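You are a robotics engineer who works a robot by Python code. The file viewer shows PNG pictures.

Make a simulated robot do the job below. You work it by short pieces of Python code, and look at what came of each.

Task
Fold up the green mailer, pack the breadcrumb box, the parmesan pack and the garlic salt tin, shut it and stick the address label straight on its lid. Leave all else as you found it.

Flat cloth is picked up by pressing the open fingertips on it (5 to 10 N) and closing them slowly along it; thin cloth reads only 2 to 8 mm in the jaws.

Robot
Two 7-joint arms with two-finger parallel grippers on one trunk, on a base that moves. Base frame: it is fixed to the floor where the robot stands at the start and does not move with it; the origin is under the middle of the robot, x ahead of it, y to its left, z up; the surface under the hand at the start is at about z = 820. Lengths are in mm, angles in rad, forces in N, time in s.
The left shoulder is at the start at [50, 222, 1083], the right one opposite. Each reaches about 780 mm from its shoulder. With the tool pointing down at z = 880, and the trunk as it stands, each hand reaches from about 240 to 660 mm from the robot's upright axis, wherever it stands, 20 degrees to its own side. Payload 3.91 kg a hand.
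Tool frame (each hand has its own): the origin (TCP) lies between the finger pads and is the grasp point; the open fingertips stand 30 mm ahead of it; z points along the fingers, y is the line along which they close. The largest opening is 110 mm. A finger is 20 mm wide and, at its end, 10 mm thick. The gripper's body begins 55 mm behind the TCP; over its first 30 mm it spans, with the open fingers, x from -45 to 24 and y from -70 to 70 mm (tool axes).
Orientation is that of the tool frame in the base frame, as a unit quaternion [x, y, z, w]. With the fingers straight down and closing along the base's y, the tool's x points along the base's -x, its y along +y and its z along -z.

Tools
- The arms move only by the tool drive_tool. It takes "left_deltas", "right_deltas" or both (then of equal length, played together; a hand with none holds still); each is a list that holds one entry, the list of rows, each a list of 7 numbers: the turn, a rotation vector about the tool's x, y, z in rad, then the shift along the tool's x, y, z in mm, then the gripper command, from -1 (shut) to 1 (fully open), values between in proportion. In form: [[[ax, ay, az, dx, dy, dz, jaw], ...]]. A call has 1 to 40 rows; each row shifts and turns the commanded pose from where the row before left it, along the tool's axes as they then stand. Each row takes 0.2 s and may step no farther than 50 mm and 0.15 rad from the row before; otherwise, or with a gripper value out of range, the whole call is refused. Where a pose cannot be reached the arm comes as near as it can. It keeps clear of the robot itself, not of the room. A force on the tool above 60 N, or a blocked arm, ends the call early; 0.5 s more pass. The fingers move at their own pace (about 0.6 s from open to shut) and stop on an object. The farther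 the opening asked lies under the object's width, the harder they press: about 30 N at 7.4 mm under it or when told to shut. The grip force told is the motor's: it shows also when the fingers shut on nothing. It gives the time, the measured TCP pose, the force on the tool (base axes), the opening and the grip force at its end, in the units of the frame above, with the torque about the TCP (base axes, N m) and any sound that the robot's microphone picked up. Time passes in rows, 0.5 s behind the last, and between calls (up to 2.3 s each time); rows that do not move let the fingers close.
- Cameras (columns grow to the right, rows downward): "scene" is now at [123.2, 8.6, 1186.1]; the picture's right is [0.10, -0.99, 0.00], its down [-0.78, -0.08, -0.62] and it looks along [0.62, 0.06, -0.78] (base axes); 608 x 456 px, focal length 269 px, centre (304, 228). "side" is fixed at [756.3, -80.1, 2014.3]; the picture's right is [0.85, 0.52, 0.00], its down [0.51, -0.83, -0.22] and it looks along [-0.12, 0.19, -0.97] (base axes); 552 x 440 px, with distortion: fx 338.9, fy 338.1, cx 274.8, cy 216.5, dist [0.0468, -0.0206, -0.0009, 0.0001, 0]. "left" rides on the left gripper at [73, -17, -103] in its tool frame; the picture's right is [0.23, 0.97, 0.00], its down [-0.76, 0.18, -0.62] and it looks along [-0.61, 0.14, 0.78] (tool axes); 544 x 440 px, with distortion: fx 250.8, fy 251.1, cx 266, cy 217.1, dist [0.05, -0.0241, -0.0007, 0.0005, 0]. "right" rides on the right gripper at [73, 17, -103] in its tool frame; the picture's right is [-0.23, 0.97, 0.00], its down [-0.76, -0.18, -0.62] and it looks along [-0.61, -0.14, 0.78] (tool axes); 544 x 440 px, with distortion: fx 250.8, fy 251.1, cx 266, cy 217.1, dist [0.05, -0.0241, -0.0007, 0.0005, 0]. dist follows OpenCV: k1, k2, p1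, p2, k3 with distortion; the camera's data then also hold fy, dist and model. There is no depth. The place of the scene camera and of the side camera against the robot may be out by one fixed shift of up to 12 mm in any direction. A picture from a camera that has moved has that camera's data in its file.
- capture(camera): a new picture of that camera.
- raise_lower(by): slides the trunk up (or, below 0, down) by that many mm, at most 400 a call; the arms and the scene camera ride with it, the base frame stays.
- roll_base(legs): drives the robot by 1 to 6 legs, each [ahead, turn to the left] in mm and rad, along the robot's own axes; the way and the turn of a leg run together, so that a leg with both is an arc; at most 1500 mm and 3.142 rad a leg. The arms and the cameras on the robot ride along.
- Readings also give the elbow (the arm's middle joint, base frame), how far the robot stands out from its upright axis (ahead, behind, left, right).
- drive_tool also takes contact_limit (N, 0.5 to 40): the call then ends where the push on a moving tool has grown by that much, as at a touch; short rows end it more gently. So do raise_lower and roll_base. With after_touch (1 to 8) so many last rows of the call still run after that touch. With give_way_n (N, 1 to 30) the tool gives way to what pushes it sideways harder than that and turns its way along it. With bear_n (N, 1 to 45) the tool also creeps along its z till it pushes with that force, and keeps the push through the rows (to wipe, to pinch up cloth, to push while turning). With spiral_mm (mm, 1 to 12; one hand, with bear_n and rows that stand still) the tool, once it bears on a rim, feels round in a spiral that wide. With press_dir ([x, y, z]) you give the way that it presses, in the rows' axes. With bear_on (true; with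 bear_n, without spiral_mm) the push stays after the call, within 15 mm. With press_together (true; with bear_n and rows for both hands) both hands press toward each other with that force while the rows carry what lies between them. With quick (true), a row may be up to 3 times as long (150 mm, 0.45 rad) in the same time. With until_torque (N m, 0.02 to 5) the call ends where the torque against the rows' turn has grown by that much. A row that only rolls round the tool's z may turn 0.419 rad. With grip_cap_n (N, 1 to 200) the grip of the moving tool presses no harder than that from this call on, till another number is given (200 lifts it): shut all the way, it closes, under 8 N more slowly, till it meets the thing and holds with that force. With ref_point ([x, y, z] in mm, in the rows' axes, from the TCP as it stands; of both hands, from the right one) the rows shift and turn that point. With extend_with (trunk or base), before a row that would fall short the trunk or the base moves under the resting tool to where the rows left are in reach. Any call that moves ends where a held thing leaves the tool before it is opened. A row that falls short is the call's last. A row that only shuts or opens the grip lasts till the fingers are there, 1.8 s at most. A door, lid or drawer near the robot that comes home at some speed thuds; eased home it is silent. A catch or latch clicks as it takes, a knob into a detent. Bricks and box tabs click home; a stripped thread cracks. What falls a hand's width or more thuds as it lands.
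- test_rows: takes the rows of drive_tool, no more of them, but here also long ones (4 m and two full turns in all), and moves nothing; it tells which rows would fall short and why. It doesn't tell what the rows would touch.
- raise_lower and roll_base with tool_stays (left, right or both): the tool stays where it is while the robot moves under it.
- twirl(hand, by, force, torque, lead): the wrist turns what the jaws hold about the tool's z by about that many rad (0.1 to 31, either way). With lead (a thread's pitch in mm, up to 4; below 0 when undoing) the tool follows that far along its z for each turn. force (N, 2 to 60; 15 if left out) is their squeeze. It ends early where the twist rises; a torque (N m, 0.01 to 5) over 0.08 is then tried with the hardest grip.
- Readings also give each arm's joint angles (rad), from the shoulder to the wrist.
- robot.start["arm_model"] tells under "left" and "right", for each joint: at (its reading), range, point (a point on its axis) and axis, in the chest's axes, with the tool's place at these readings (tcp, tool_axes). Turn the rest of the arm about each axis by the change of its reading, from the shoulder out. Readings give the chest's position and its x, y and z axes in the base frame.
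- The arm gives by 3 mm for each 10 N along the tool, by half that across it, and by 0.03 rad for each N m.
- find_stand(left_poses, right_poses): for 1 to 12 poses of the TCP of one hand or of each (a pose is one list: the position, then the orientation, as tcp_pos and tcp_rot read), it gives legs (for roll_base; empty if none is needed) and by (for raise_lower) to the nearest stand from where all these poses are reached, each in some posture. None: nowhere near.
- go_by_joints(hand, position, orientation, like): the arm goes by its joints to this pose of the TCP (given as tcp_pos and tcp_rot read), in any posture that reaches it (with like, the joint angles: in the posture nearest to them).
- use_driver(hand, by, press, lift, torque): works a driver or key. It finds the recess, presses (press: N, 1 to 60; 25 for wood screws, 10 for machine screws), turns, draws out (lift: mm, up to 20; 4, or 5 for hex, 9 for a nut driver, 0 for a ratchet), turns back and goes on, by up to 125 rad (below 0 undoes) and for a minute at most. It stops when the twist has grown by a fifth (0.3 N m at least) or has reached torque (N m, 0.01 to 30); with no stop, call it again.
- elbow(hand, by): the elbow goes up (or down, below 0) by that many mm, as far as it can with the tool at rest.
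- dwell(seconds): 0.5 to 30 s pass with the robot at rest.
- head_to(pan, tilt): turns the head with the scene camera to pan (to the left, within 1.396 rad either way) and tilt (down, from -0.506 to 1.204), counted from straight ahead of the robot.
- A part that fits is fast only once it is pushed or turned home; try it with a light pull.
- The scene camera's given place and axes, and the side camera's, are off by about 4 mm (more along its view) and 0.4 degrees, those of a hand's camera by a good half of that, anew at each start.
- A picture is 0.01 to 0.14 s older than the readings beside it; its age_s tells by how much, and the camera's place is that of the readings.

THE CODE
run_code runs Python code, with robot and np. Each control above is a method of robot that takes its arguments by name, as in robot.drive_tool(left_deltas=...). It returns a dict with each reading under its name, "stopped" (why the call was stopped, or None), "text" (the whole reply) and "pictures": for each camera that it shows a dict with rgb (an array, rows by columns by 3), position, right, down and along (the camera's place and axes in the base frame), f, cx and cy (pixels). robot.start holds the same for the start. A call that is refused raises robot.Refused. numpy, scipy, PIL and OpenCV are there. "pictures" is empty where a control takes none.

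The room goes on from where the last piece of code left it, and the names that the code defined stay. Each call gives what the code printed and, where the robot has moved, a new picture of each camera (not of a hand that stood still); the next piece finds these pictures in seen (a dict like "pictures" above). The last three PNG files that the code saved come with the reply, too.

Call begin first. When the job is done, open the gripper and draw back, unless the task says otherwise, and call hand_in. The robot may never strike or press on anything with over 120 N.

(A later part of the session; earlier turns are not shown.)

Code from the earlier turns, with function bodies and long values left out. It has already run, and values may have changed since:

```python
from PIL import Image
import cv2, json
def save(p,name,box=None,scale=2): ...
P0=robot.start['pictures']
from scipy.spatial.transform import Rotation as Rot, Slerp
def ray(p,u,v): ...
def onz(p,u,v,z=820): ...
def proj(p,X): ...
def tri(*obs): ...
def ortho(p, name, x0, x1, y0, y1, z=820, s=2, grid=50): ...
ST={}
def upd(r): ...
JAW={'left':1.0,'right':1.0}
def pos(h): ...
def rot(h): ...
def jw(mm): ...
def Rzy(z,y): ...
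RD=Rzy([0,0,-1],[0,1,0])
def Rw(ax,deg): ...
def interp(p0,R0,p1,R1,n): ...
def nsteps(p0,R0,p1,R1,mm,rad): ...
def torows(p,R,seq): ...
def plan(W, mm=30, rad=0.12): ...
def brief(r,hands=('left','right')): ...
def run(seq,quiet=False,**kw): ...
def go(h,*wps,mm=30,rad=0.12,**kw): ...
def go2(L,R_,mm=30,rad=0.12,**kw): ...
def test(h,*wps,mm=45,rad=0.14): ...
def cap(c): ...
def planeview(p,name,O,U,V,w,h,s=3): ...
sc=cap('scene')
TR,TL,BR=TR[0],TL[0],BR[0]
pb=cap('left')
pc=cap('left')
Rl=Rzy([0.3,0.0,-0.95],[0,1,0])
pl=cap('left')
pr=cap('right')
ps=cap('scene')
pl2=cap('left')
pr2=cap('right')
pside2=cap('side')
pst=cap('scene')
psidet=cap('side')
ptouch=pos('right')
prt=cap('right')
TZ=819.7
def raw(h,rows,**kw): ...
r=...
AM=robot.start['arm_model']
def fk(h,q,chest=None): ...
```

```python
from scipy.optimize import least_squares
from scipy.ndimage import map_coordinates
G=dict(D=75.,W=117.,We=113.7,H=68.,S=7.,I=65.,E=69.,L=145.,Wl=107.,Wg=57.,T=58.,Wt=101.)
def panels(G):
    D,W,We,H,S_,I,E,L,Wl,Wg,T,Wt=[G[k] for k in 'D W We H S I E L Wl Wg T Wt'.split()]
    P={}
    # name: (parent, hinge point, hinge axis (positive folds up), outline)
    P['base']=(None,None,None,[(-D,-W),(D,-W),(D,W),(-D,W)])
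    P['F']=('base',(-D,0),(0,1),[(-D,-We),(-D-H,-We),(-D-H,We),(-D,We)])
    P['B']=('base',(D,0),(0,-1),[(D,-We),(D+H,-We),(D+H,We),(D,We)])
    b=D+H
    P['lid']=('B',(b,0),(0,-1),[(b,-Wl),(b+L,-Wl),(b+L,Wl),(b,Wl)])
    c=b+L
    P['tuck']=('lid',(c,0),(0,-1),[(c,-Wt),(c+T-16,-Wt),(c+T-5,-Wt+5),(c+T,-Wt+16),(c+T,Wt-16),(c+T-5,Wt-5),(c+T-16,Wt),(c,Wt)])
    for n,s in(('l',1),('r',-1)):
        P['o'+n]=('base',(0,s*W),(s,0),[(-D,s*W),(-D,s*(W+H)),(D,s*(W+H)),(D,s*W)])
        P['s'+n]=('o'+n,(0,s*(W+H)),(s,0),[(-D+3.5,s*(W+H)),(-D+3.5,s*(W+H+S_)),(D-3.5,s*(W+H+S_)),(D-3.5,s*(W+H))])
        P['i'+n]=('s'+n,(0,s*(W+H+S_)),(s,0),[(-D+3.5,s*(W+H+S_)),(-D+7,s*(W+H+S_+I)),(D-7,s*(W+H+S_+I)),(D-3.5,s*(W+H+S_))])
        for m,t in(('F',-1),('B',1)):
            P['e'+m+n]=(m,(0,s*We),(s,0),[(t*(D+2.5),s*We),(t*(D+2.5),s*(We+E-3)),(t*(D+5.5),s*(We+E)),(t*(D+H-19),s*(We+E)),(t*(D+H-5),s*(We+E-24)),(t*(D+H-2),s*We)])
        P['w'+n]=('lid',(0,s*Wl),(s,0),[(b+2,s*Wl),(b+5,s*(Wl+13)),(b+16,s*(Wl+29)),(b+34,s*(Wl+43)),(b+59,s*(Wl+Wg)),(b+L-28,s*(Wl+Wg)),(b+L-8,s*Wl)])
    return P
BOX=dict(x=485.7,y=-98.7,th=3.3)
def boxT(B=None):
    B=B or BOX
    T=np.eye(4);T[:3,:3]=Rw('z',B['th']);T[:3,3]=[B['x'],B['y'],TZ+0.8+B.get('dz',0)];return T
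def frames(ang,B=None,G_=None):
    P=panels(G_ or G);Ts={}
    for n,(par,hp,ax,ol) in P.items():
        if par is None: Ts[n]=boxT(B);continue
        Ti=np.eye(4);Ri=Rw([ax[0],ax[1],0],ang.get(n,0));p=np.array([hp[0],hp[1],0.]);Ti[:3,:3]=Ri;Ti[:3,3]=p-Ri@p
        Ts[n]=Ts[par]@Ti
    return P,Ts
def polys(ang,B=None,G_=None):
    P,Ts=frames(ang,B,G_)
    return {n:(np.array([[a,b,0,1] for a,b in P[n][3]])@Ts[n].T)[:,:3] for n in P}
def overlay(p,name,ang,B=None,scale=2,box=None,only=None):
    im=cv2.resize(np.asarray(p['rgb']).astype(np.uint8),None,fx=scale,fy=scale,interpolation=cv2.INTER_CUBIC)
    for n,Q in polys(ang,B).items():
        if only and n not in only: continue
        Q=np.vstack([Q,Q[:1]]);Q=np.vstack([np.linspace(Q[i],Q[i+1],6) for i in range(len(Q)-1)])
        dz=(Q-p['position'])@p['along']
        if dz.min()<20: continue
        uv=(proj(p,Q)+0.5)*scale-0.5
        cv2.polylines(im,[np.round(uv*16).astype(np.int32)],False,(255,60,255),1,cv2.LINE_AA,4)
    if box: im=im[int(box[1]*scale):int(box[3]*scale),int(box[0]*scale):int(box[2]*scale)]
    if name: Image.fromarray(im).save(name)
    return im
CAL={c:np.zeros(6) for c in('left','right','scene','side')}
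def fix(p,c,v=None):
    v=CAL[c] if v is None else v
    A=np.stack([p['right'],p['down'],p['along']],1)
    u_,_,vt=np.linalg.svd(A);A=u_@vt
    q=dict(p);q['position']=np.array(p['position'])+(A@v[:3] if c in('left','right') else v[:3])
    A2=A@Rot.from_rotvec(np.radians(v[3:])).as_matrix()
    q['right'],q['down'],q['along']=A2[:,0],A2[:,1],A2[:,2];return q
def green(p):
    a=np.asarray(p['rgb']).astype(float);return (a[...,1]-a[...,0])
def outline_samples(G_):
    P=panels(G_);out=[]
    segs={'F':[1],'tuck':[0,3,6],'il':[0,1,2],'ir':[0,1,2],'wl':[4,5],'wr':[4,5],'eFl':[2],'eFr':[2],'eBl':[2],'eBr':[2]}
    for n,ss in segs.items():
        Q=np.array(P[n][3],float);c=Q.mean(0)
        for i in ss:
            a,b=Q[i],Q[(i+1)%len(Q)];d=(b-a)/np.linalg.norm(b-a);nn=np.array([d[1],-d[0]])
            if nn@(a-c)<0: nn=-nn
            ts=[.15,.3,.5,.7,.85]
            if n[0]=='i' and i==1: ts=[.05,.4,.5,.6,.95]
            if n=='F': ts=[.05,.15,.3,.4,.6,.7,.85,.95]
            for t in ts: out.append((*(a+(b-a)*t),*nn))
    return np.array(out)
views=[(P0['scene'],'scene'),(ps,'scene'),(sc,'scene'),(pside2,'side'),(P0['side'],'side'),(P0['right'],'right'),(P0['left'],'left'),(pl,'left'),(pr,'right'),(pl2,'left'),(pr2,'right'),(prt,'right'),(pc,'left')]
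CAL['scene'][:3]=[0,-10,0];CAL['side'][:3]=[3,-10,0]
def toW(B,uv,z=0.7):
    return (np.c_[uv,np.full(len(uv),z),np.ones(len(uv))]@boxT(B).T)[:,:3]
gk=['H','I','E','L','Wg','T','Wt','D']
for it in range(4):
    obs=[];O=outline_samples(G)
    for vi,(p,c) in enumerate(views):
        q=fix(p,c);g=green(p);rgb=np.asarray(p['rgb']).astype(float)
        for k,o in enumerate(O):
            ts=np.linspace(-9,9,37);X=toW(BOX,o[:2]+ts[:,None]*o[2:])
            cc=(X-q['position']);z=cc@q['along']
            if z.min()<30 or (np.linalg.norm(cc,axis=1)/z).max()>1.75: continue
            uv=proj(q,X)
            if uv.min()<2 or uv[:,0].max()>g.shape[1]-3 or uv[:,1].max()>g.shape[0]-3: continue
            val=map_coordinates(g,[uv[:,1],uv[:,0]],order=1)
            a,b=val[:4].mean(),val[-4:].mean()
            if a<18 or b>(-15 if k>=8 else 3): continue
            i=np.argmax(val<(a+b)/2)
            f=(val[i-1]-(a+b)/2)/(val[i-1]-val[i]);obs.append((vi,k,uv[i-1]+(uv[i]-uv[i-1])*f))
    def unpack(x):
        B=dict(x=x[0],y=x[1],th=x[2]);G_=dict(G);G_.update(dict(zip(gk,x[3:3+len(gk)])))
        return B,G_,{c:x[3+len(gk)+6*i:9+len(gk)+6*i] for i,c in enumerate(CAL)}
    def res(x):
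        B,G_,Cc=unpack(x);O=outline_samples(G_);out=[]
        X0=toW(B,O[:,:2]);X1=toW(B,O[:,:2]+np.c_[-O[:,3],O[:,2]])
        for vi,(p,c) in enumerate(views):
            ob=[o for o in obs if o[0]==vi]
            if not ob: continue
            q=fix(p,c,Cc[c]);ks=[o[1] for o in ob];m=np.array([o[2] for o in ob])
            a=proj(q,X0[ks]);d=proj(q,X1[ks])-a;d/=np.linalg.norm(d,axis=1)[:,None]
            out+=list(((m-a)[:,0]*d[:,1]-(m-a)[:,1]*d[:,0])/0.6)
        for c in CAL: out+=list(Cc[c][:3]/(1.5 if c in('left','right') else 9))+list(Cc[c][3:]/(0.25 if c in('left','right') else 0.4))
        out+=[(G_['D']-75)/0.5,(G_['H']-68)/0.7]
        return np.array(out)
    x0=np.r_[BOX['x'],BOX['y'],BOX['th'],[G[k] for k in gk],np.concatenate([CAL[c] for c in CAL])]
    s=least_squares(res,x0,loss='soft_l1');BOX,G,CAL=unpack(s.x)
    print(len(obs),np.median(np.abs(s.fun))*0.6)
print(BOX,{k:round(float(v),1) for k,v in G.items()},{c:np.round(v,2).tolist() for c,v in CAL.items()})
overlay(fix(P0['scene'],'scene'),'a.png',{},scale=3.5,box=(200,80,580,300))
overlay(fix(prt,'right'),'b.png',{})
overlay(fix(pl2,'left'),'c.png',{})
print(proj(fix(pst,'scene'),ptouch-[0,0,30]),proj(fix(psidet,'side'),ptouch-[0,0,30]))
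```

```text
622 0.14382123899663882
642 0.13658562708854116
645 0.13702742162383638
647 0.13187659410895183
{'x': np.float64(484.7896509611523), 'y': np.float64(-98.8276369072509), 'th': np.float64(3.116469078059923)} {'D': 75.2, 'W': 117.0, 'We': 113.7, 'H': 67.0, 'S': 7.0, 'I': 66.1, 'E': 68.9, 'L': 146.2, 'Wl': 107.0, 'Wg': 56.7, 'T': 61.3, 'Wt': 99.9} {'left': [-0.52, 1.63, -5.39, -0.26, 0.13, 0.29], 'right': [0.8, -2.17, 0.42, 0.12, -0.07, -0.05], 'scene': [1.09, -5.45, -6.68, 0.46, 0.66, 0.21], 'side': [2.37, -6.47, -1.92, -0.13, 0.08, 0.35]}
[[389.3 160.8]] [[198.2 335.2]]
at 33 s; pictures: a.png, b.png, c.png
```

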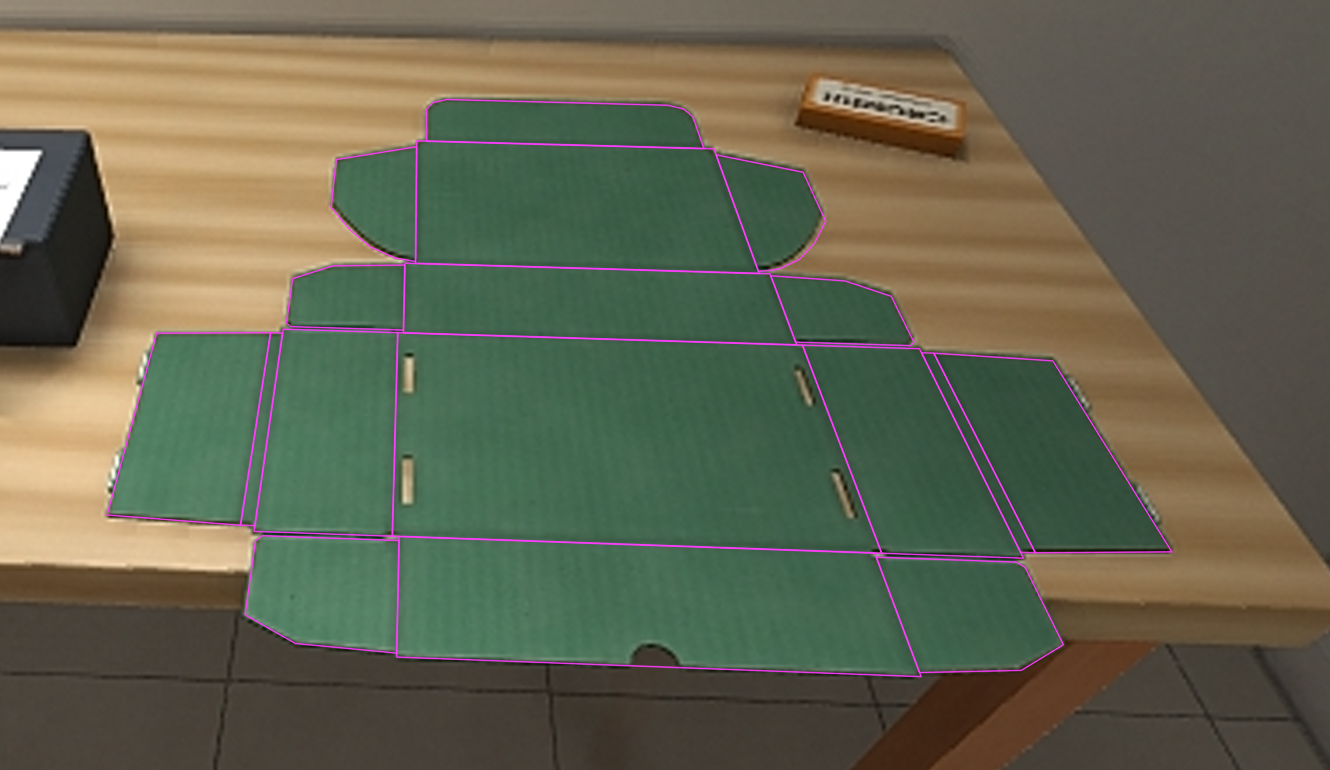

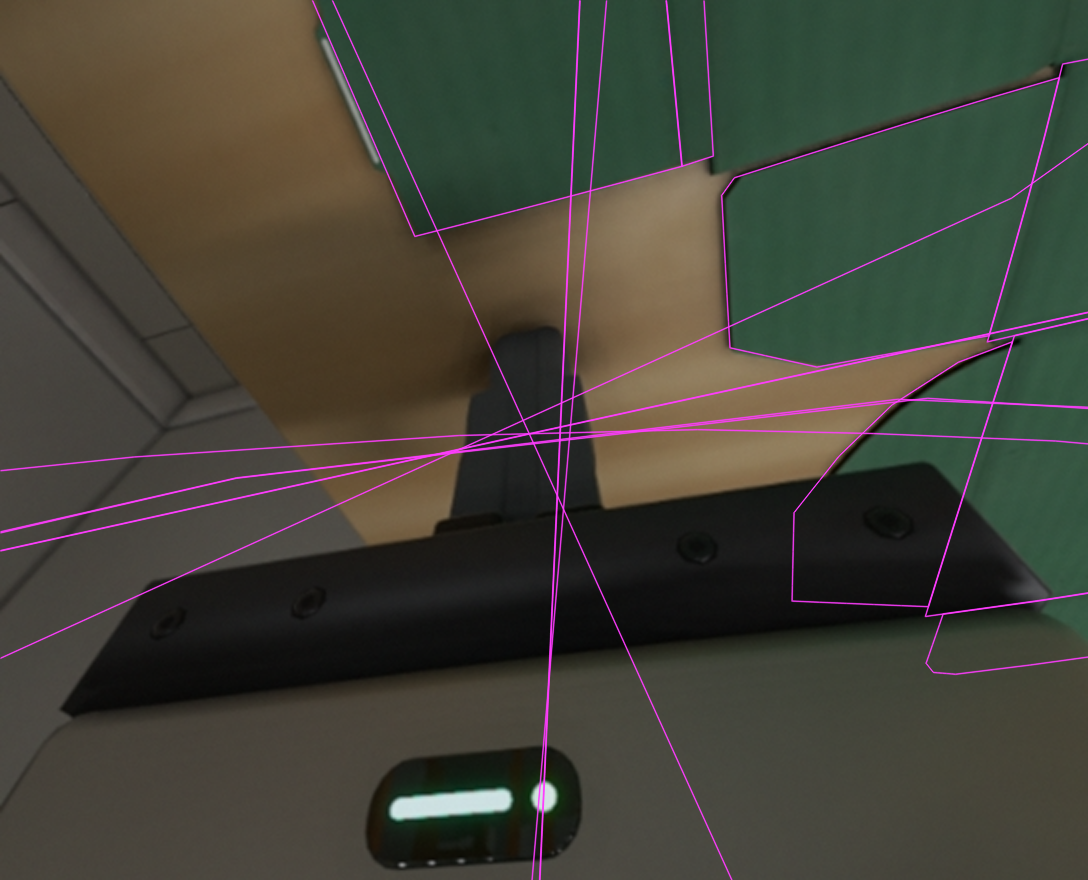

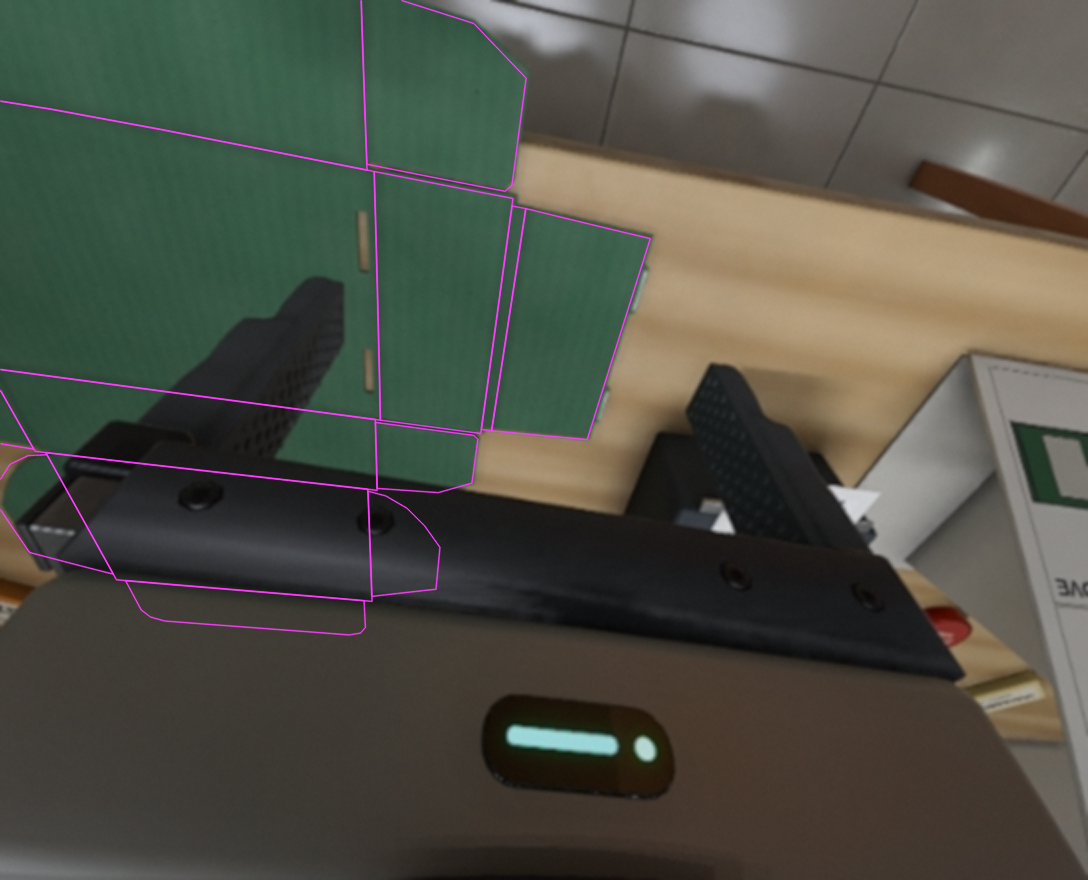

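```python
import time
_proj=proj
def overlay(p,name,ang,B=None,scale=2,box=None,only=None,extra=None):
    im=cv2.resize(np.asarray(p['rgb']).astype(np.uint8),None,fx=scale,fy=scale,interpolation=cv2.INTER_CUBIC)
    L=[] if ang is None else [(np.vstack([Q,Q[:1]]),(255,60,255)) for n,Q in polys(ang,B).items() if not only or n in only]
    L+=[(np.array(Q,float),(0,255,255)) for Q in (extra or [])]
    for Q,col in L:
        Q=np.vstack([np.linspace(Q[i],Q[i+1],10) for i in range(len(Q)-1)])
        c=Q-p['position'];dz=c@p['along'];ok=(dz>10)&(np.linalg.norm(c,axis=1)<1.85*dz)
        uv=(proj(p,Q)+0.5)*scale-0.5
        for i in range(len(Q)-1):
            if ok[i] and ok[i+1]: cv2.line(im,tuple(np.round(uv[i]*16).astype(int).tolist()),tuple(np.round(uv[i+1]*16).astype(int).tolist()),col,1,cv2.LINE_AA,4)
    if box: im=im[int(box[1]*scale):int(box[3]*scale),int(box[0]*scale):int(box[2]*scale)]
    if name: Image.fromarray(im).save(name)
    return im
def cap(c): return fix(robot.capture(camera=c)['pictures'][c],c)
def handboxes(h,op):
    o=op/2;s=-1 if h=='left' else 1
    Bx={'body':([-45,-70,-85],[24,70,-55]),'upper':([-45,-62,-120],[30,62,-85]),'cam':([58,s*17-24,-142],[104,s*17+24,-86]),'wrist':([-48,-48,-235],[48,48,-120])}
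    for k,t in(('+',1),('-',-1)):
        for nm,z0,z1,th in(('tip',2,30,10),('fin',-55,2,17)):
            ys=sorted([t*o,t*(o+th)]);Bx[nm+k]=([-10,ys[0],z0],[10,ys[1],z1])
    return {k:(np.array(a,float),np.array(b,float)) for k,(a,b) in Bx.items()}
def boxedges(lo,hi,p,R):
    c=[[lo[0],lo[1]],[hi[0],lo[1]],[hi[0],hi[1]],[lo[0],hi[1]],[lo[0],lo[1]]]
    L=[[(a,b,z) for a,b in c] for z in(lo[2],hi[2])]+[[(a,b,lo[2]),(a,b,hi[2])] for a,b in c[:4]]
    return [np.array(l,float)@R.T+p for l in L]
def handedges(h): return sum([boxedges(a,b,pos(h),rot(h)) for a,b in handboxes(h,ST[h+'_opening']).values()],[])
p=cap('scene')
overlay(p,'a.png',None,scale=4,box=(20,0,260,240),extra=handedges('left'))
overlay(p,'b.png',None,scale=5,box=(370,0,560,180),extra=handedges('right'))
# finger profile from the right camera, in the plane x=+10 of the tool
p=cap('right');R=rot('right')
im=planeview(p,None,pos('right')+R@np.array([10,-40,35]),R[:,1],-R[:,2],80,95,8)
im=np.ascontiguousarray(np.clip(im.astype(float)*2,0,255).astype(np.uint8))
for k in range(0,96,10): cv2.line(im,(0,(k+5)*8),(640,(k+5)*8),(255,255,0),1)
for k in range(0,81,10): cv2.line(im,(k*8,0),(k*8,760),(255,255,0),1)
Image.fromarray(im).save('c.png')
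```

```text
at 33 s; pictures: a.png, b.png, c.png
```

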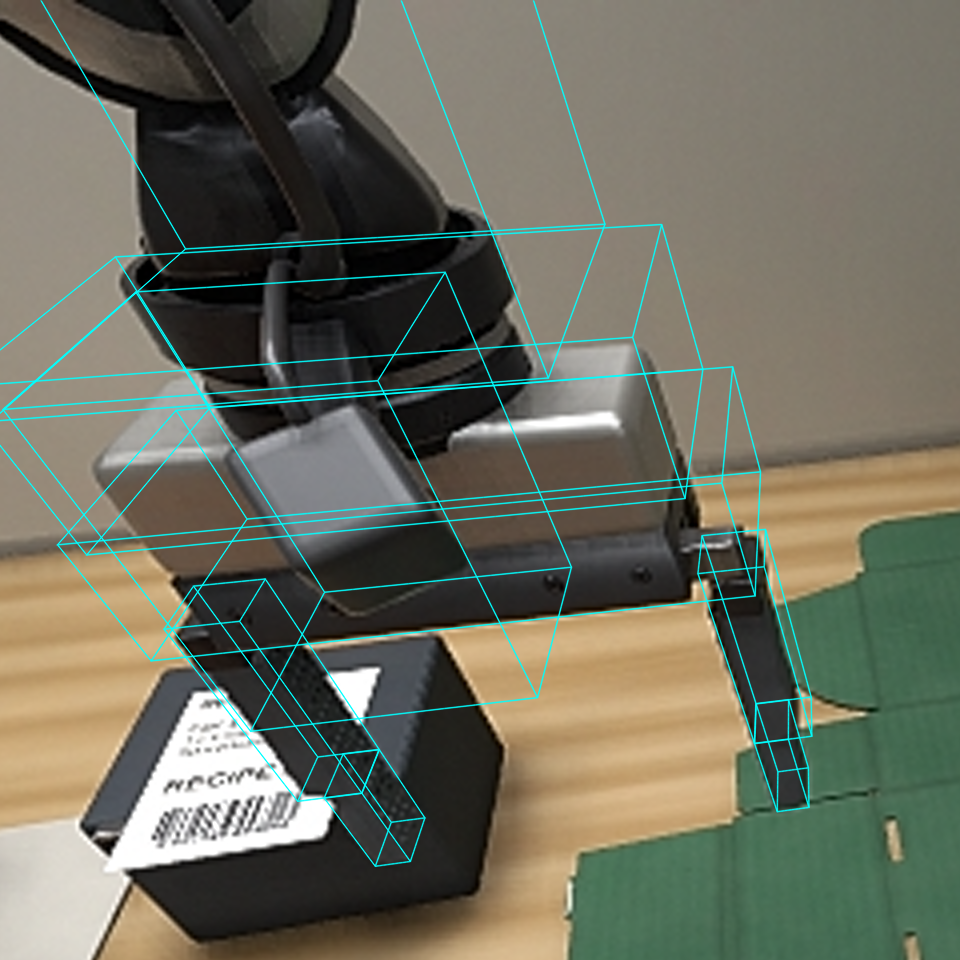

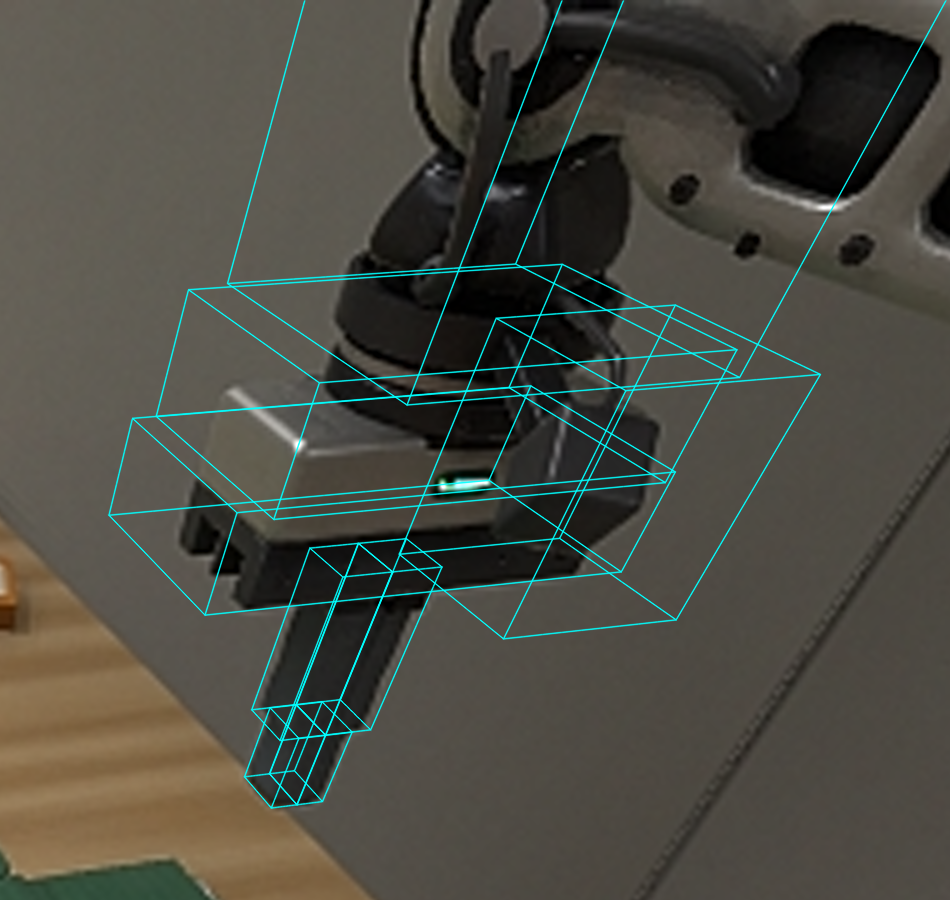

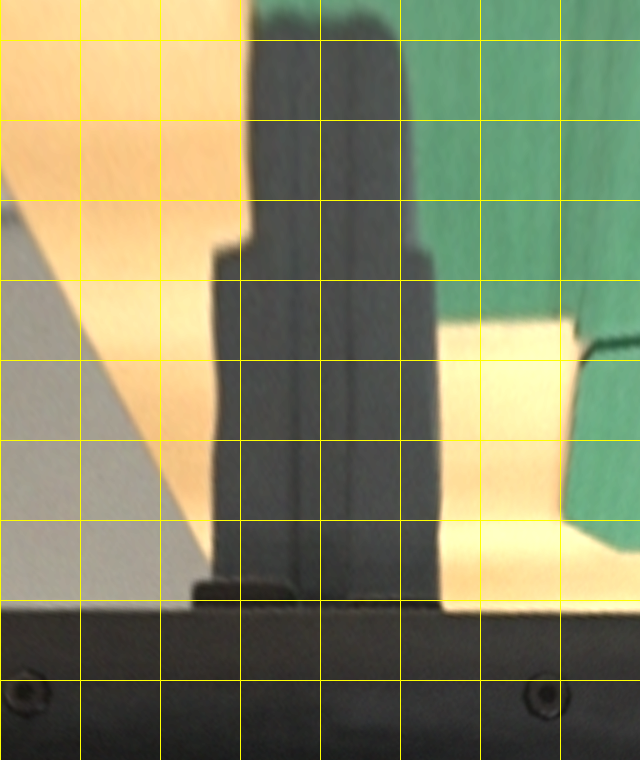

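```python
def handboxes(h,op):
    o=op/2;s=-1 if h=='left' else 1
    Bx={'body':([-45,-54,-96],[24,54,-55]),'cam':([58,s*18-20,-135],[100,s*18+20,-90]),'camarm':([30,s*12-12,-150],[75,s*12+12,-112]),'wrist':([-37,-37,-150],[37,37,-96]),'joint':([-48,-48,-235],[48,48,-150])}
    for k,t in(('+',1),('-',-1)):
        for nm,z0,z1,th in(('tip',4,30,10),('fin',-66,4,15)):
            ys=sorted([t*o,t*(o+th)]);Bx[nm+k]=([-10,ys[0],z0],[10,ys[1],z1])
    return {k:(np.array(a,float),np.array(b,float)) for k,(a,b) in Bx.items()}
CMD={h:(pos(h),rot(h)) for h in('left','right')}
def sync(*hs):
    for h in hs or('left','right'): CMD[h]=(pos(h),rot(h))
def plan(W,mm=30,rad=0.12):
    cur={h:(CMD[h][0],CMD[h][1],JAW[h]) for h in W};seq={h:[] for h in W}
    N=len(next(iter(W.values())))
    for i in range(N):
        tg={}
        for h in W:
            w=list(W[h][i])+[None]*3
            tg[h]=(cur[h][0] if w[0] is None else np.array(w[0],float),cur[h][1] if w[1] is None else w[1],cur[h][2] if w[2] is None else jw(w[2]))
        n=max(nsteps(cur[h][0],cur[h][1],tg[h][0],tg[h][1],mm,rad) for h in W)
        for h in W:
            seq[h]+=[(a,b,tg[h][2]) for a,b in interp(cur[h][0],cur[h][1],tg[h][0],tg[h][1],n)]
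            cur[h]=tg[h]
    return seq
def brief(r,hands=('left','right')):
    if r.get('stopped'): print('STOPPED:',r['stopped'])
    known=('t:','left_','right_','trunk travel','robot x','stands out','chest ','head pan','left joints allow','right joints allow','stopped in')
    for l in r['text'].split('\n'):
        if l and not l.startswith(known): print('  >>',l)
    for h in hands:
        R=rot(h)
        print(' ',h[0].upper(),'t',ST['t'],'p',pos(h),'tipB',toB(pos(h)+30*R[:,2]),'z',np.round(R[:,2],2).tolist(),'F',np.array(ST[h+'_wrist_force']),'op',ST[h+'_opening'],'q',np.round(ST[h+'_joint angles'],1).tolist())
def run(seq,quiet=False,**kw):
    n=len(next(iter(seq.values())));i=0
    while i<n:
        args={h+'_deltas':[torows(*CMD[h],seq[h][i:i+40])] for h in seq}
        r=upd(robot.drive_tool(**args,**kw))
        bad=r['stopped'] or 'out of reach' in r['text']
        for h in seq:
            l=seq[h][min(i+40,n)-1];JAW[h]=l[2];CMD[h]=(l[0],l[1])
            if bad or 'bear_n' in kw or 'give_way_n' in kw: sync(h)
        i+=40
        if bad: break
    if not quiet or bad: brief(r,tuple(seq))
    for h in seq:
        e=np.linalg.norm(pos(h)-seq[h][-1][0]);a=np.linalg.norm(Rot.from_matrix(rot(h).T@seq[h][-1][1]).as_rotvec())
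        if e>2.5 or a>0.025: print('   off target',h,pos(h)-seq[h][-1][0],'deg',round(np.degrees(a),1))
    r['bad']=bool(bad)
    return r
def test(h,*wps,mm=45,rad=0.14):
    seq=plan({h:list(wps)},mm,rad)
    if len(seq[h])>40: seq=plan({h:list(wps)},1000,3)
    r=robot.test_rows(**{h+'_deltas':[torows(*CMD[h],seq[h])]})
    print('test',h,len(seq[h]),':',r['text']);return r
def Bp(u,v,h): T=boxT();return T[:3,:3]@np.array([u,v,0.])+[T[0,3],T[1,3],TZ+h]
def Bd(*d): return boxT()[:3,:3]@np.array(d,float)
def toB(X): T=boxT();return T[:3,:3].T@(np.array(X)-[T[0,3],T[1,3],TZ])
def BR_(z,y): return Rzy(Bd(*z),Bd(*y))
def tip(uvh,R,jaw=None): return (Bp(*uvh)-30*R[:,2],R,jaw)
def polypts(Q,step=5):
    c=Q.mean(0);out=[]
    for i in range(len(Q)):
        a,b=Q[i],Q[(i+1)%len(Q)];n=int(np.linalg.norm(b-a)/step)+1
        e=a+(b-a)*np.arange(n)[:,None]/n
        m=int(max(np.linalg.norm(a-c),np.linalg.norm(b-c))/step/1.6)+1
        out+=[e+(c-e)*k/m for k in range(m)]
    return np.vstack(out)
def boxpts(lo,hi,step=8):
    g=[np.linspace(lo[i],hi[i],int((hi[i]-lo[i])/step)+2) for i in range(3)]
    X=np.stack(np.meshgrid(*g,indexing='ij'),-1).reshape(-1,3)
    return X[((X==lo)|(X==hi)).any(1)]
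def sdf(X,lo,hi):
    q=np.maximum(lo-X,X-hi);return np.linalg.norm(np.maximum(q,0),axis=1)+np.minimum(q.max(1),0)
RT=Rw('z',3.1);T0=np.array([484.8,-98.8,0])
def tabF(X): return (np.atleast_2d(X)-T0)@RT
print('table corner',tabF(onz(fix(P0['scene'],'scene'),586,254,TZ)),'edge',tabF(onz(fix(pl2,'left'),330,81,TZ)))
pcf=fix(pc,'left');scf=fix(sc,'scene');plf=fix(pl,'left');Cf=fix(P0['scene'],'scene');Sf=fix(P0['side'],'side')
print('label FR',tri((pcf,194,133.5),(plf,457,134),(scf,390.5,272.5),(Cf,194.5,159)))
print('label FL',tri((pcf,282.5,148.5),(plf,540,147),(scf,354,255),(Cf,152,158)))
print('label BR',tri((pcf,202,207),(plf,413,229),(Cf,212,123)))
print('disp',onz(plf,385,110,TZ),onz(pcf,194,108,TZ),onz(pcf,297,126,TZ),tri((pcf,276,225.5),(Cf,168,116)))
R=BR_([0,0,-1],[0,1,0])
go('right',([470,-340,1000],None))
r=go('left',tip((25,0,60),R,100),tip((25,0,8),R,100))
r=go('left',(None,None),(None,None),(None,None),(None,None),(None,None),bear_n=7)
```

```text
table corner [[ -98.3 -324.6  819.7]] edge [[-102.1  251.   819.7]]
label FR (array([487.4, 223.1, 894.6]), [1.2, 1.9, 2.1, 1.6])
label FL (array([486.4, 300.3, 890.2]), [1.0, 1.4, 0.9, 0.5])
label BR (array([566. , 228.6, 920.8]), [6.1, 13.9, 17.3])
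disp [523.3 207.1 819.7] [524.3 206.1 819.7] [515.9 322.3 819.7] (array([623.1, 328.9, 891.5]), [0.7, 0.7])
  R t 34.2 p [ 468.9 -339.6  999.7] tipB [ -28.9 -239.7  150. ] z [0.0, -0.0, -1.0] F [ 0.5 -0.1  0.1] op 0.0 q [1.7, 1.0, -1.4, 1.6, -1.5, 1.8, -2.6]
  L t 36.7 p [510.4 -98.1 856.9] tipB [25.6 -0.7  7.2] z [-0.0, -0.0, -1.0] F [ 0.4 -0.2  0. ] op 100.1 q [1.6, -0.3, -1.8, 0.7, -1.4, 1.4, -2.1]
  L t 37.8 p [509.6 -98.9 853. ] tipB [24.8 -1.5  3.3] z [0.0, -0.0, -1.0] F [-1.9  0.9  8.2] op 100.1 q [1.6, -0.3, -1.8, 0.7, -1.4, 1.4, -2.1]
   off target left [-0.2 -1.4 -4.7] deg 0.3
at 38 s; pictures: scene, right, left, side
```

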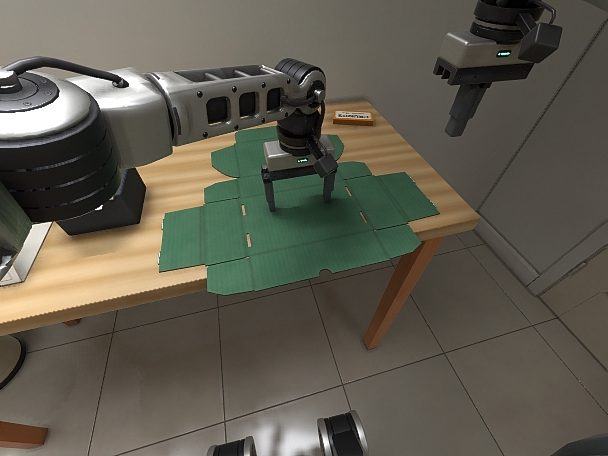

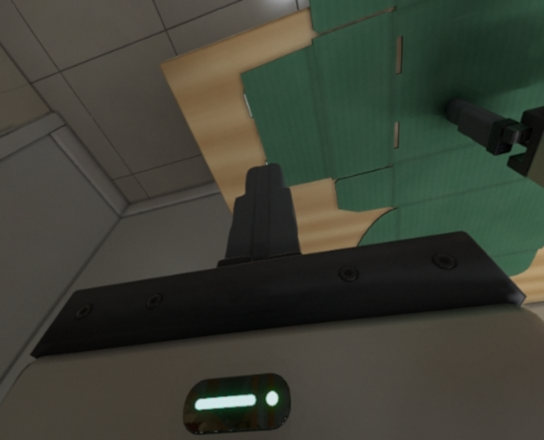

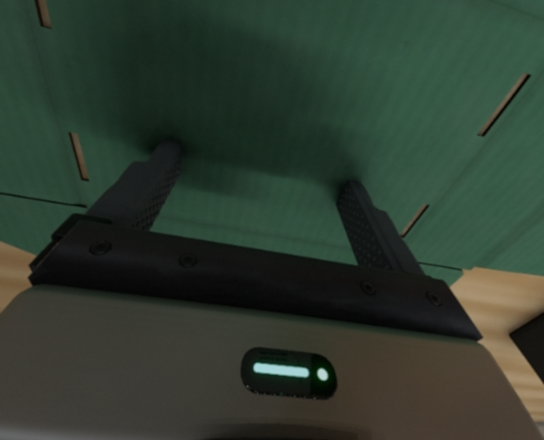

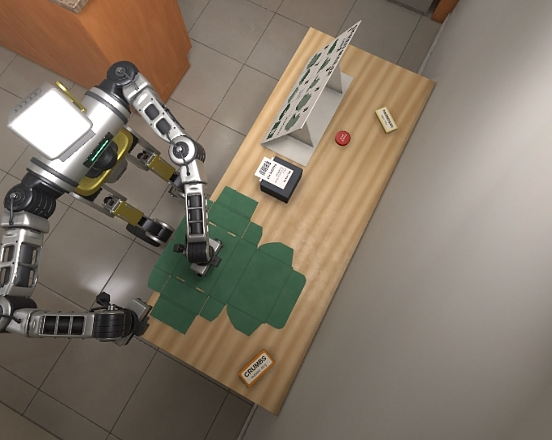

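```python
def slide(h,d,n=8,bear=7,rotdeg=0,**kw):
    p,R=CMD[h];return go(h,(p+np.array(d),Rw('z',rotdeg)@R),(None,None),mm=max(1,np.linalg.norm(d))/n,rad=0.04,bear_n=bear,**kw)
p0=pos('left')
r=slide('left',Bd(-72,0,0),n=10)
print(pos('left')-p0)
def fitflat(views,ang={},names=None,B0=None):
    B=dict(B0 or BOX)
    O=outline_samples(G)
    for it in range(3):
        obs=[]
        for vi,q in enumerate(views):
            g=green(q)
            for k,o in enumerate(O):
                ts=np.linspace(-9,9,37);X=toW(B,o[:2]+ts[:,None]*o[2:])
                cc=(X-q['position']);z=cc@q['along']
                if z.min()<30 or (np.linalg.norm(cc,axis=1)/z).max()>1.75: continue
                uv=proj(q,X)
                if uv.min()<2 or uv[:,0].max()>g.shape[1]-3 or uv[:,1].max()>g.shape[0]-3: continue
                val=map_coordinates(g,[uv[:,1],uv[:,0]],order=1);a,b=val[:4].mean(),val[-4:].mean()
                if a<18 or b>3: continue
                i=np.argmax(val<(a+b)/2);f=(val[i-1]-(a+b)/2)/(val[i-1]-val[i]);obs.append((vi,k,uv[i-1]+(uv[i]-uv[i-1])*f))
        def res(x):
            Bx=dict(x=x[0],y=x[1],th=x[2]);X0=toW(Bx,O[:,:2]);X1=toW(Bx,O[:,:2]+np.c_[-O[:,3],O[:,2]]);out=[]
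            for vi,q in enumerate(views):
                ob=[o for o in obs if o[0]==vi]
                if not ob: continue
                ks=[o[1] for o in ob];m=np.array([o[2] for o in ob]);a=proj(q,X0[ks]);d=proj(q,X1[ks])-a;d/=np.linalg.norm(d,axis=1)[:,None]
                out+=list(((m-a)[:,0]*d[:,1]-(m-a)[:,1]*d[:,0])/0.5)
            return np.array(out)
        s=least_squares(res,[B['x'],B['y'],B['th']],loss='soft_l1');B=dict(x=float(s.x[0]),y=float(s.x[1]),th=float(s.x[2]))
    print(len(obs),np.median(np.abs(s.fun))*.5,B);return B
d=pos('left')-p0;BOX['x']+=d[0];BOX['y']+=d[1]
go('left',(pos('left')+[0,0,12],None))
BOX=fitflat([cap('scene'),cap('side'),cap('right')])
overlay(cap('scene'),'a.png',{},scale=3,box=(140,90,480,380))
```

```text
L t 40.4 p [ 438.8 -102.6  852.3] tipB [-46.   -1.3   2.6] z [0.0, 0.0, -1.0] F [2.8 0.2 7.9] op 100.0 q [1.6, -0.1, -1.8, 1.2, -1.4, 1.3, -1.8]
[-70.8  -3.7  -0.7]
  L t 41.1 p [ 439.1 -101.8  862.5] tipB [25.1 -0.6 12.8] z [0.0, 0.0, -1.0] F [-0.3  0.2  1.3] op 100.1 q [1.7, -0.1, -1.8, 1.2, -1.4, 1.4, -1.8]
38 0.4776650153229335 {'x': 416.84922014304794, 'y': -103.40696440668786, 'th': 3.335540320723725}
at 41 s; pictures: scene, left, side, a.png
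```

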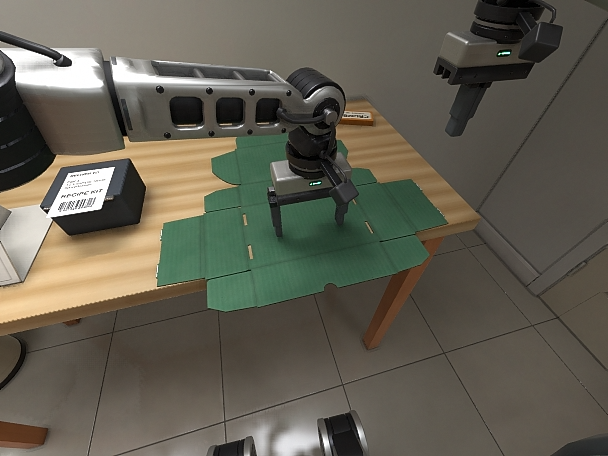

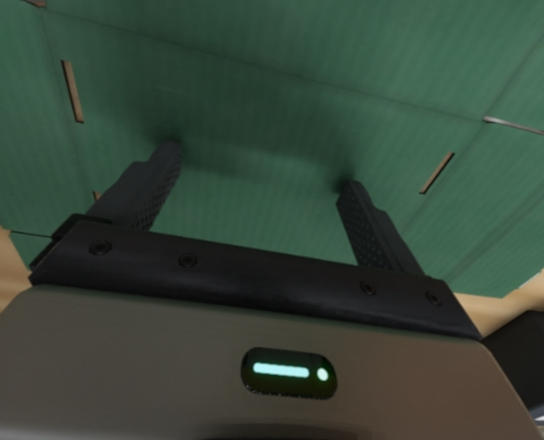

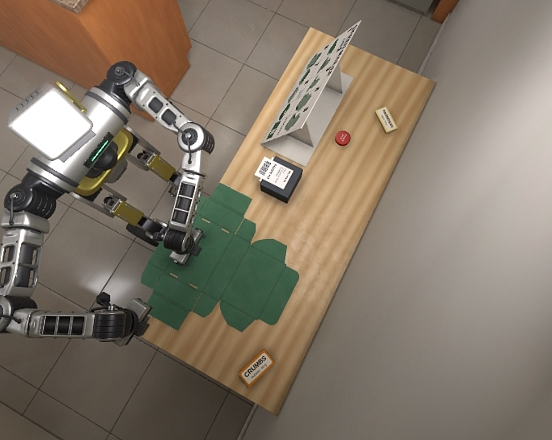

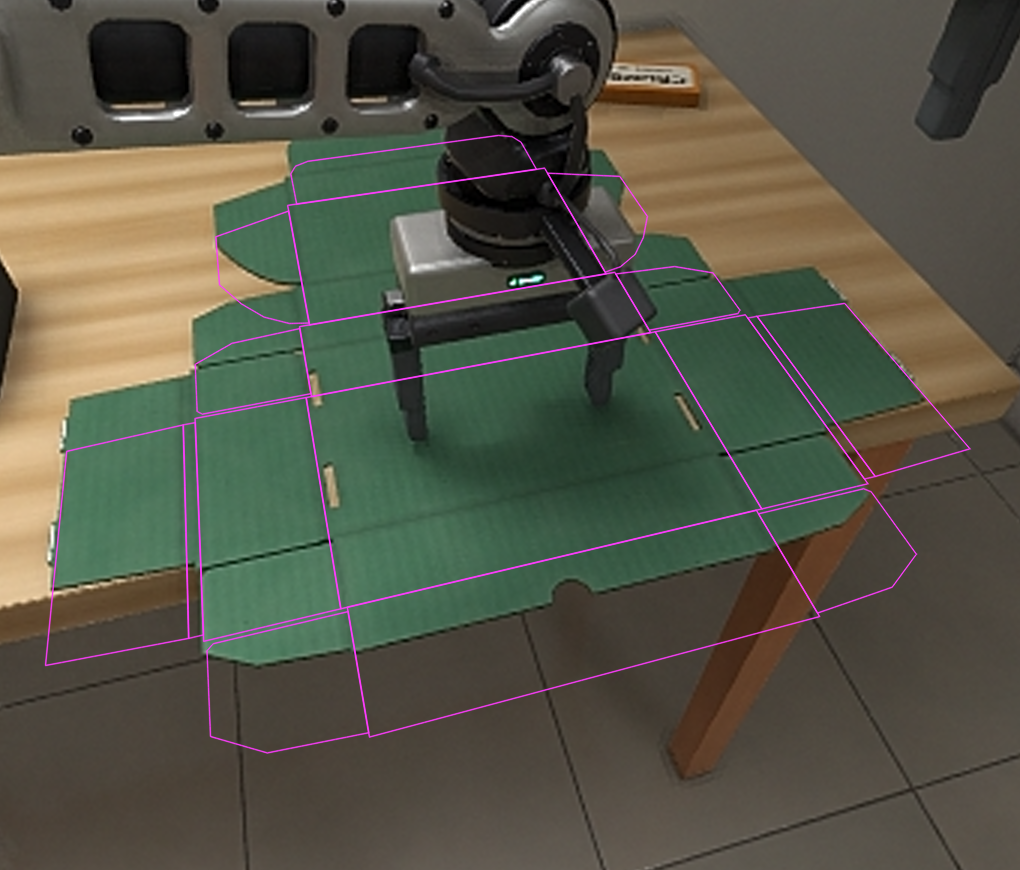

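```python
BOX.update(x=463,y=-100,th=3.1)
vs=[cap('scene'),cap('side'),cap('right')]
BOX=fitflat(vs);BOX=fitflat(vs)
overlay(vs[0],'a.png',{},scale=3,box=(140,90,480,380))
print(tabF([BOX['x'],BOX['y'],0]))
def ik(h,p,R,q0,chest=None,it=60):
    lo,hi=np.array(AM[h]['range']).T;q=np.array(q0,float)
    for _ in range(it):
        pp,RR,pts,axs=fk(h,q,chest)
        e=np.r_[(p-pp)/300,Rot.from_matrix(R@RR.T).as_rotvec()]
        if np.linalg.norm(e)<1e-3: break
        J=np.vstack([np.cross(axs,pp-pts).T/300,axs.T])
        w=np.ones(7)
        for _2 in range(3):
            dq=w*((J*w).T@np.linalg.solve((J*w)@(J*w).T+1e-3*np.eye(6),e))
            hit=((q+dq>hi)&(dq>0)&(q>hi-0.02))|((q+dq<lo)&(dq<0)&(q<lo+0.02))
            if not hit.any(): break
            w[hit]=0
        q=np.clip(q+dq*min(1,0.3/np.abs(dq).max()),lo,hi)
    return q,np.linalg.norm(e)
def reach(h,p,R,chest=None,n=12):
    lo,hi=np.array(AM[h]['range']).T;rng=np.random.default_rng(0);best=None
    for i in range(n):
        q0=np.array([1.5,0.6,-1.4,1.5,-1.2,1.0,0])+rng.normal(0,1,7)*[.5,.5,.6,.4,1.2,.8,1.8]
        q,e=ik(h,np.array(p,float),R,np.clip(q0,lo,hi),chest)
        m=np.minimum(q-lo,hi-q).min()
        sc_=(e<5e-3,m if e<5e-3 else -e)
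        if best is None or sc_>best[0]: best=(sc_,q)
    return best[0][0],round(float(best[0][1]),2),np.round(best[1],1).tolist(),fk(h,best[1],chest)[2][3]
for az in(45,60,90):
  for s_ in(1,-1):
    z=[np.cos(np.radians(az)),np.sin(np.radians(az)),-0.05];R=BR_(z,[0,0,s_])
    w=tip((-125,-150,1),R);print(az,s_,'cam dir',R[:,0],reach('right',w[0],R))
```

```text
183 0.12500030045703012 {'x': 458.47153515164445, 'y': -100.46119853036176, 'th': 3.152092435281635}
183 0.1256555679995134 {'x': 458.469291745321, 'y': -100.46135996738951, 'th': 3.151924865228201}
[[-26.4  -0.2   0. ]]
45 1 cam dir [-0.7  0.7 -0. ] (np.True_, 0.53, [0.9, 1.6, -2.0, 2.0, 0.8, 0.9, 1.6], array([  63.4, -521.5, 1067.9]))
45 -1 cam dir [ 0.7 -0.7  0. ] (np.True_, 0.53, [0.4, 1.6, -1.4, 2.0, 0.8, 0.9, -1.5], array([  61.8, -521.5, 1067. ]))
60 1 cam dir [-0.9  0.5  0. ] (np.True_, 0.71, [-0.1, 1.5, -0.8, 1.8, 0.3, 1.0, 2.1], array([  61.1, -519.3, 1046.1]))
60 -1 cam dir [ 0.9 -0.5  0. ] (np.True_, 0.7, [0.5, 1.5, -1.4, 1.8, 0.4, 1.0, -1.1], array([  71.5, -519.8, 1054.5]))
90 1 cam dir [-1.  -0.1  0. ] (np.True_, 0.59, [1.1, 1.3, -1.9, 1.4, 0.0, 1.4, 2.4], array([ 147.2, -500.7, 1031.8]))
90 -1 cam dir [1.  0.1 0. ] (np.True_, 0.58, [0.9, 1.3, -1.6, 1.4, -0.1, 1.4, -0.7], array([ 135.7, -501.6, 1019. ]))
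at 41 s; pictures: a.png
```

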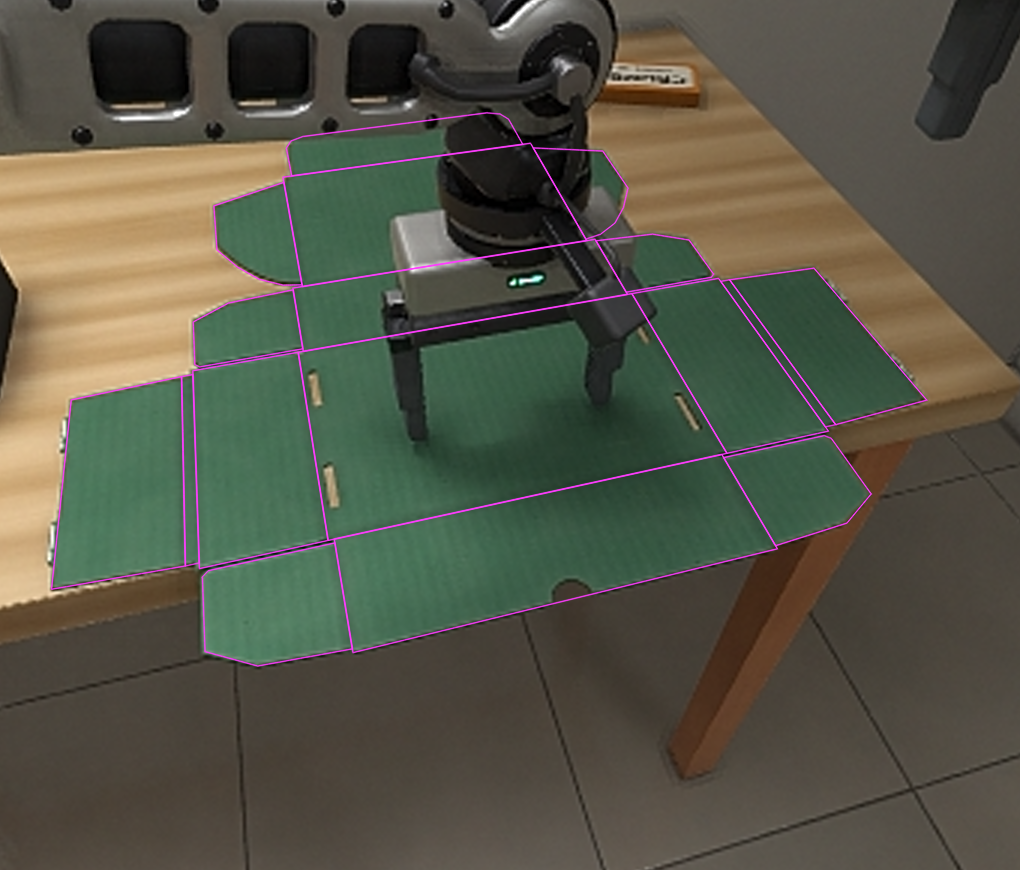

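```python
ANG={}
def Tw(X): return np.atleast_2d(X)@RT.T+T0
dsp0=tabF([523.5,206.5,0])[0];print(dsp0,tabF([623,329,0]),tabF([487,222,0]))
OBST={'disp':Tw(boxpts(np.array([dsp0[0],dsp0[1],TZ]),np.array([dsp0[0]+112,dsp0[1]+118,TZ+76]))),
      'label':Tw(boxpts(np.array([19,dsp0[1]+17,TZ+70]),np.array([60,dsp0[1]+96,TZ+76]))),
      'card':polypts(np.array([TL,TR,BR,BR+TL-TR])+[0,-8,-3],12)}
TAB=(np.array([-100,-326,TZ-38]),np.array([450,1030,TZ]))
_hp={}
def handpts(h,op):
    k=(h,round(op))
    if k not in _hp: _hp[k]={n:boxpts(a,b,10) for n,(a,b) in handboxes(h,op).items()}
    return _hp[k]
def clear(h,w,ang=None,other=None,B=None,thr=15,show=True):
    p,R=w[0],w[1];op=w[2] if len(w)>2 and w[2] is not None else (JAW[h]+1)*55
    O=dict(OBST)
    if ang is not False: O.update({n:polypts(Q) for n,Q in polys(ANG if ang is None else ang,B).items()})
    if other is not None:
        oh='left' if h=='right' else 'right'
        oo=other[2] if len(other)>2 and other[2] is not None else (JAW[oh]+1)*55
        O['otherhand']=np.vstack(list(handpts(oh,oo).values()))@other[1].T+other[0]
    out={}
    HB=handboxes(h,op)
    for n,X in O.items():
        Xl=(X-p)@R
        if np.linalg.norm(Xl,axis=1).min()>270: continue
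        for k,(a,b) in HB.items():
            d=sdf(Xl,a,b).min();kk=(k.rstrip('+-'),n)
            if d<thr: out[kk]=min(out.get(kk,99),d)
    for k,X in handpts(h,op).items():
        d=sdf(tabF(X@R.T+p),*TAB).min();kk=(k.rstrip('+-'),'table')
        if d<thr: out[kk]=min(out.get(kk,99),d)
    if show: print('   clr',h[0],toB(p+30*R[:,2]),' '.join(f'{a}/{b}:{d:.0f}' for (a,b),d in sorted(out.items(),key=lambda x:x[1])))
    return out
def azel(az,el): return np.array([np.cos(np.radians(az))*np.cos(np.radians(el)),np.sin(np.radians(az))*np.cos(np.radians(el)),-np.sin(np.radians(el))])
go('left',tip((-10,120,110),BR_([0,0,-1],[0,1,0]),100))
Rp=BR_(azel(50,0),[0,0,-1])
w=tip((-116,-55,1),Rp,30);clear('right',w)
w0=tip((-160,-107,1),Rp,30);clear('right',w0)
wm=tip((-170,-200,100),BR_(azel(50,30),[0,0,-1]),30)
w2=tip((-168,-55,1),Rp,0)
test('right',wm,w0,w,w2)
print(reach('right',w2[0],Rp))
```

```text
[ 55.2 302.8   0. ] [[161.1 419.7   0. ]] [[ 19.5 320.2   0. ]]
  L t 42.8 p [441.2  19.1 959.2] tipB [-10.8 120.2 109.5] z [-0.0, -0.0, -1.0] F [-0.2 -0.1 -0.2] op 100.1 q [1.8, 0.3, -1.7, 1.6, -1.3, 1.5, -1.8]
   clr r [-116.  -55.    1.] body/eFr:14 tip/F:15 fin/F:15
   clr r [-160. -107.    1.] 
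test right 27 : right hand would fall short: row 6, 7, 8, 9, 10, 11, 12, 13, 14, 15, 16, 17, 18, 19 (row 6: joint 7 at its end (1 is at the shoulder); short by 10.0 mm and 0.122 rad; another posture of the arm reaches the last pose; with extend_with the robot looks for a place from which the rows are in reach)
(np.True_, 0.36, [-0.7, 1.2, -0.2, 2.2, 0.3, 0.6, -1.3], array([ -19.1, -495.1,  984.2]))
at 43 s; pictures: scene, left, side
```

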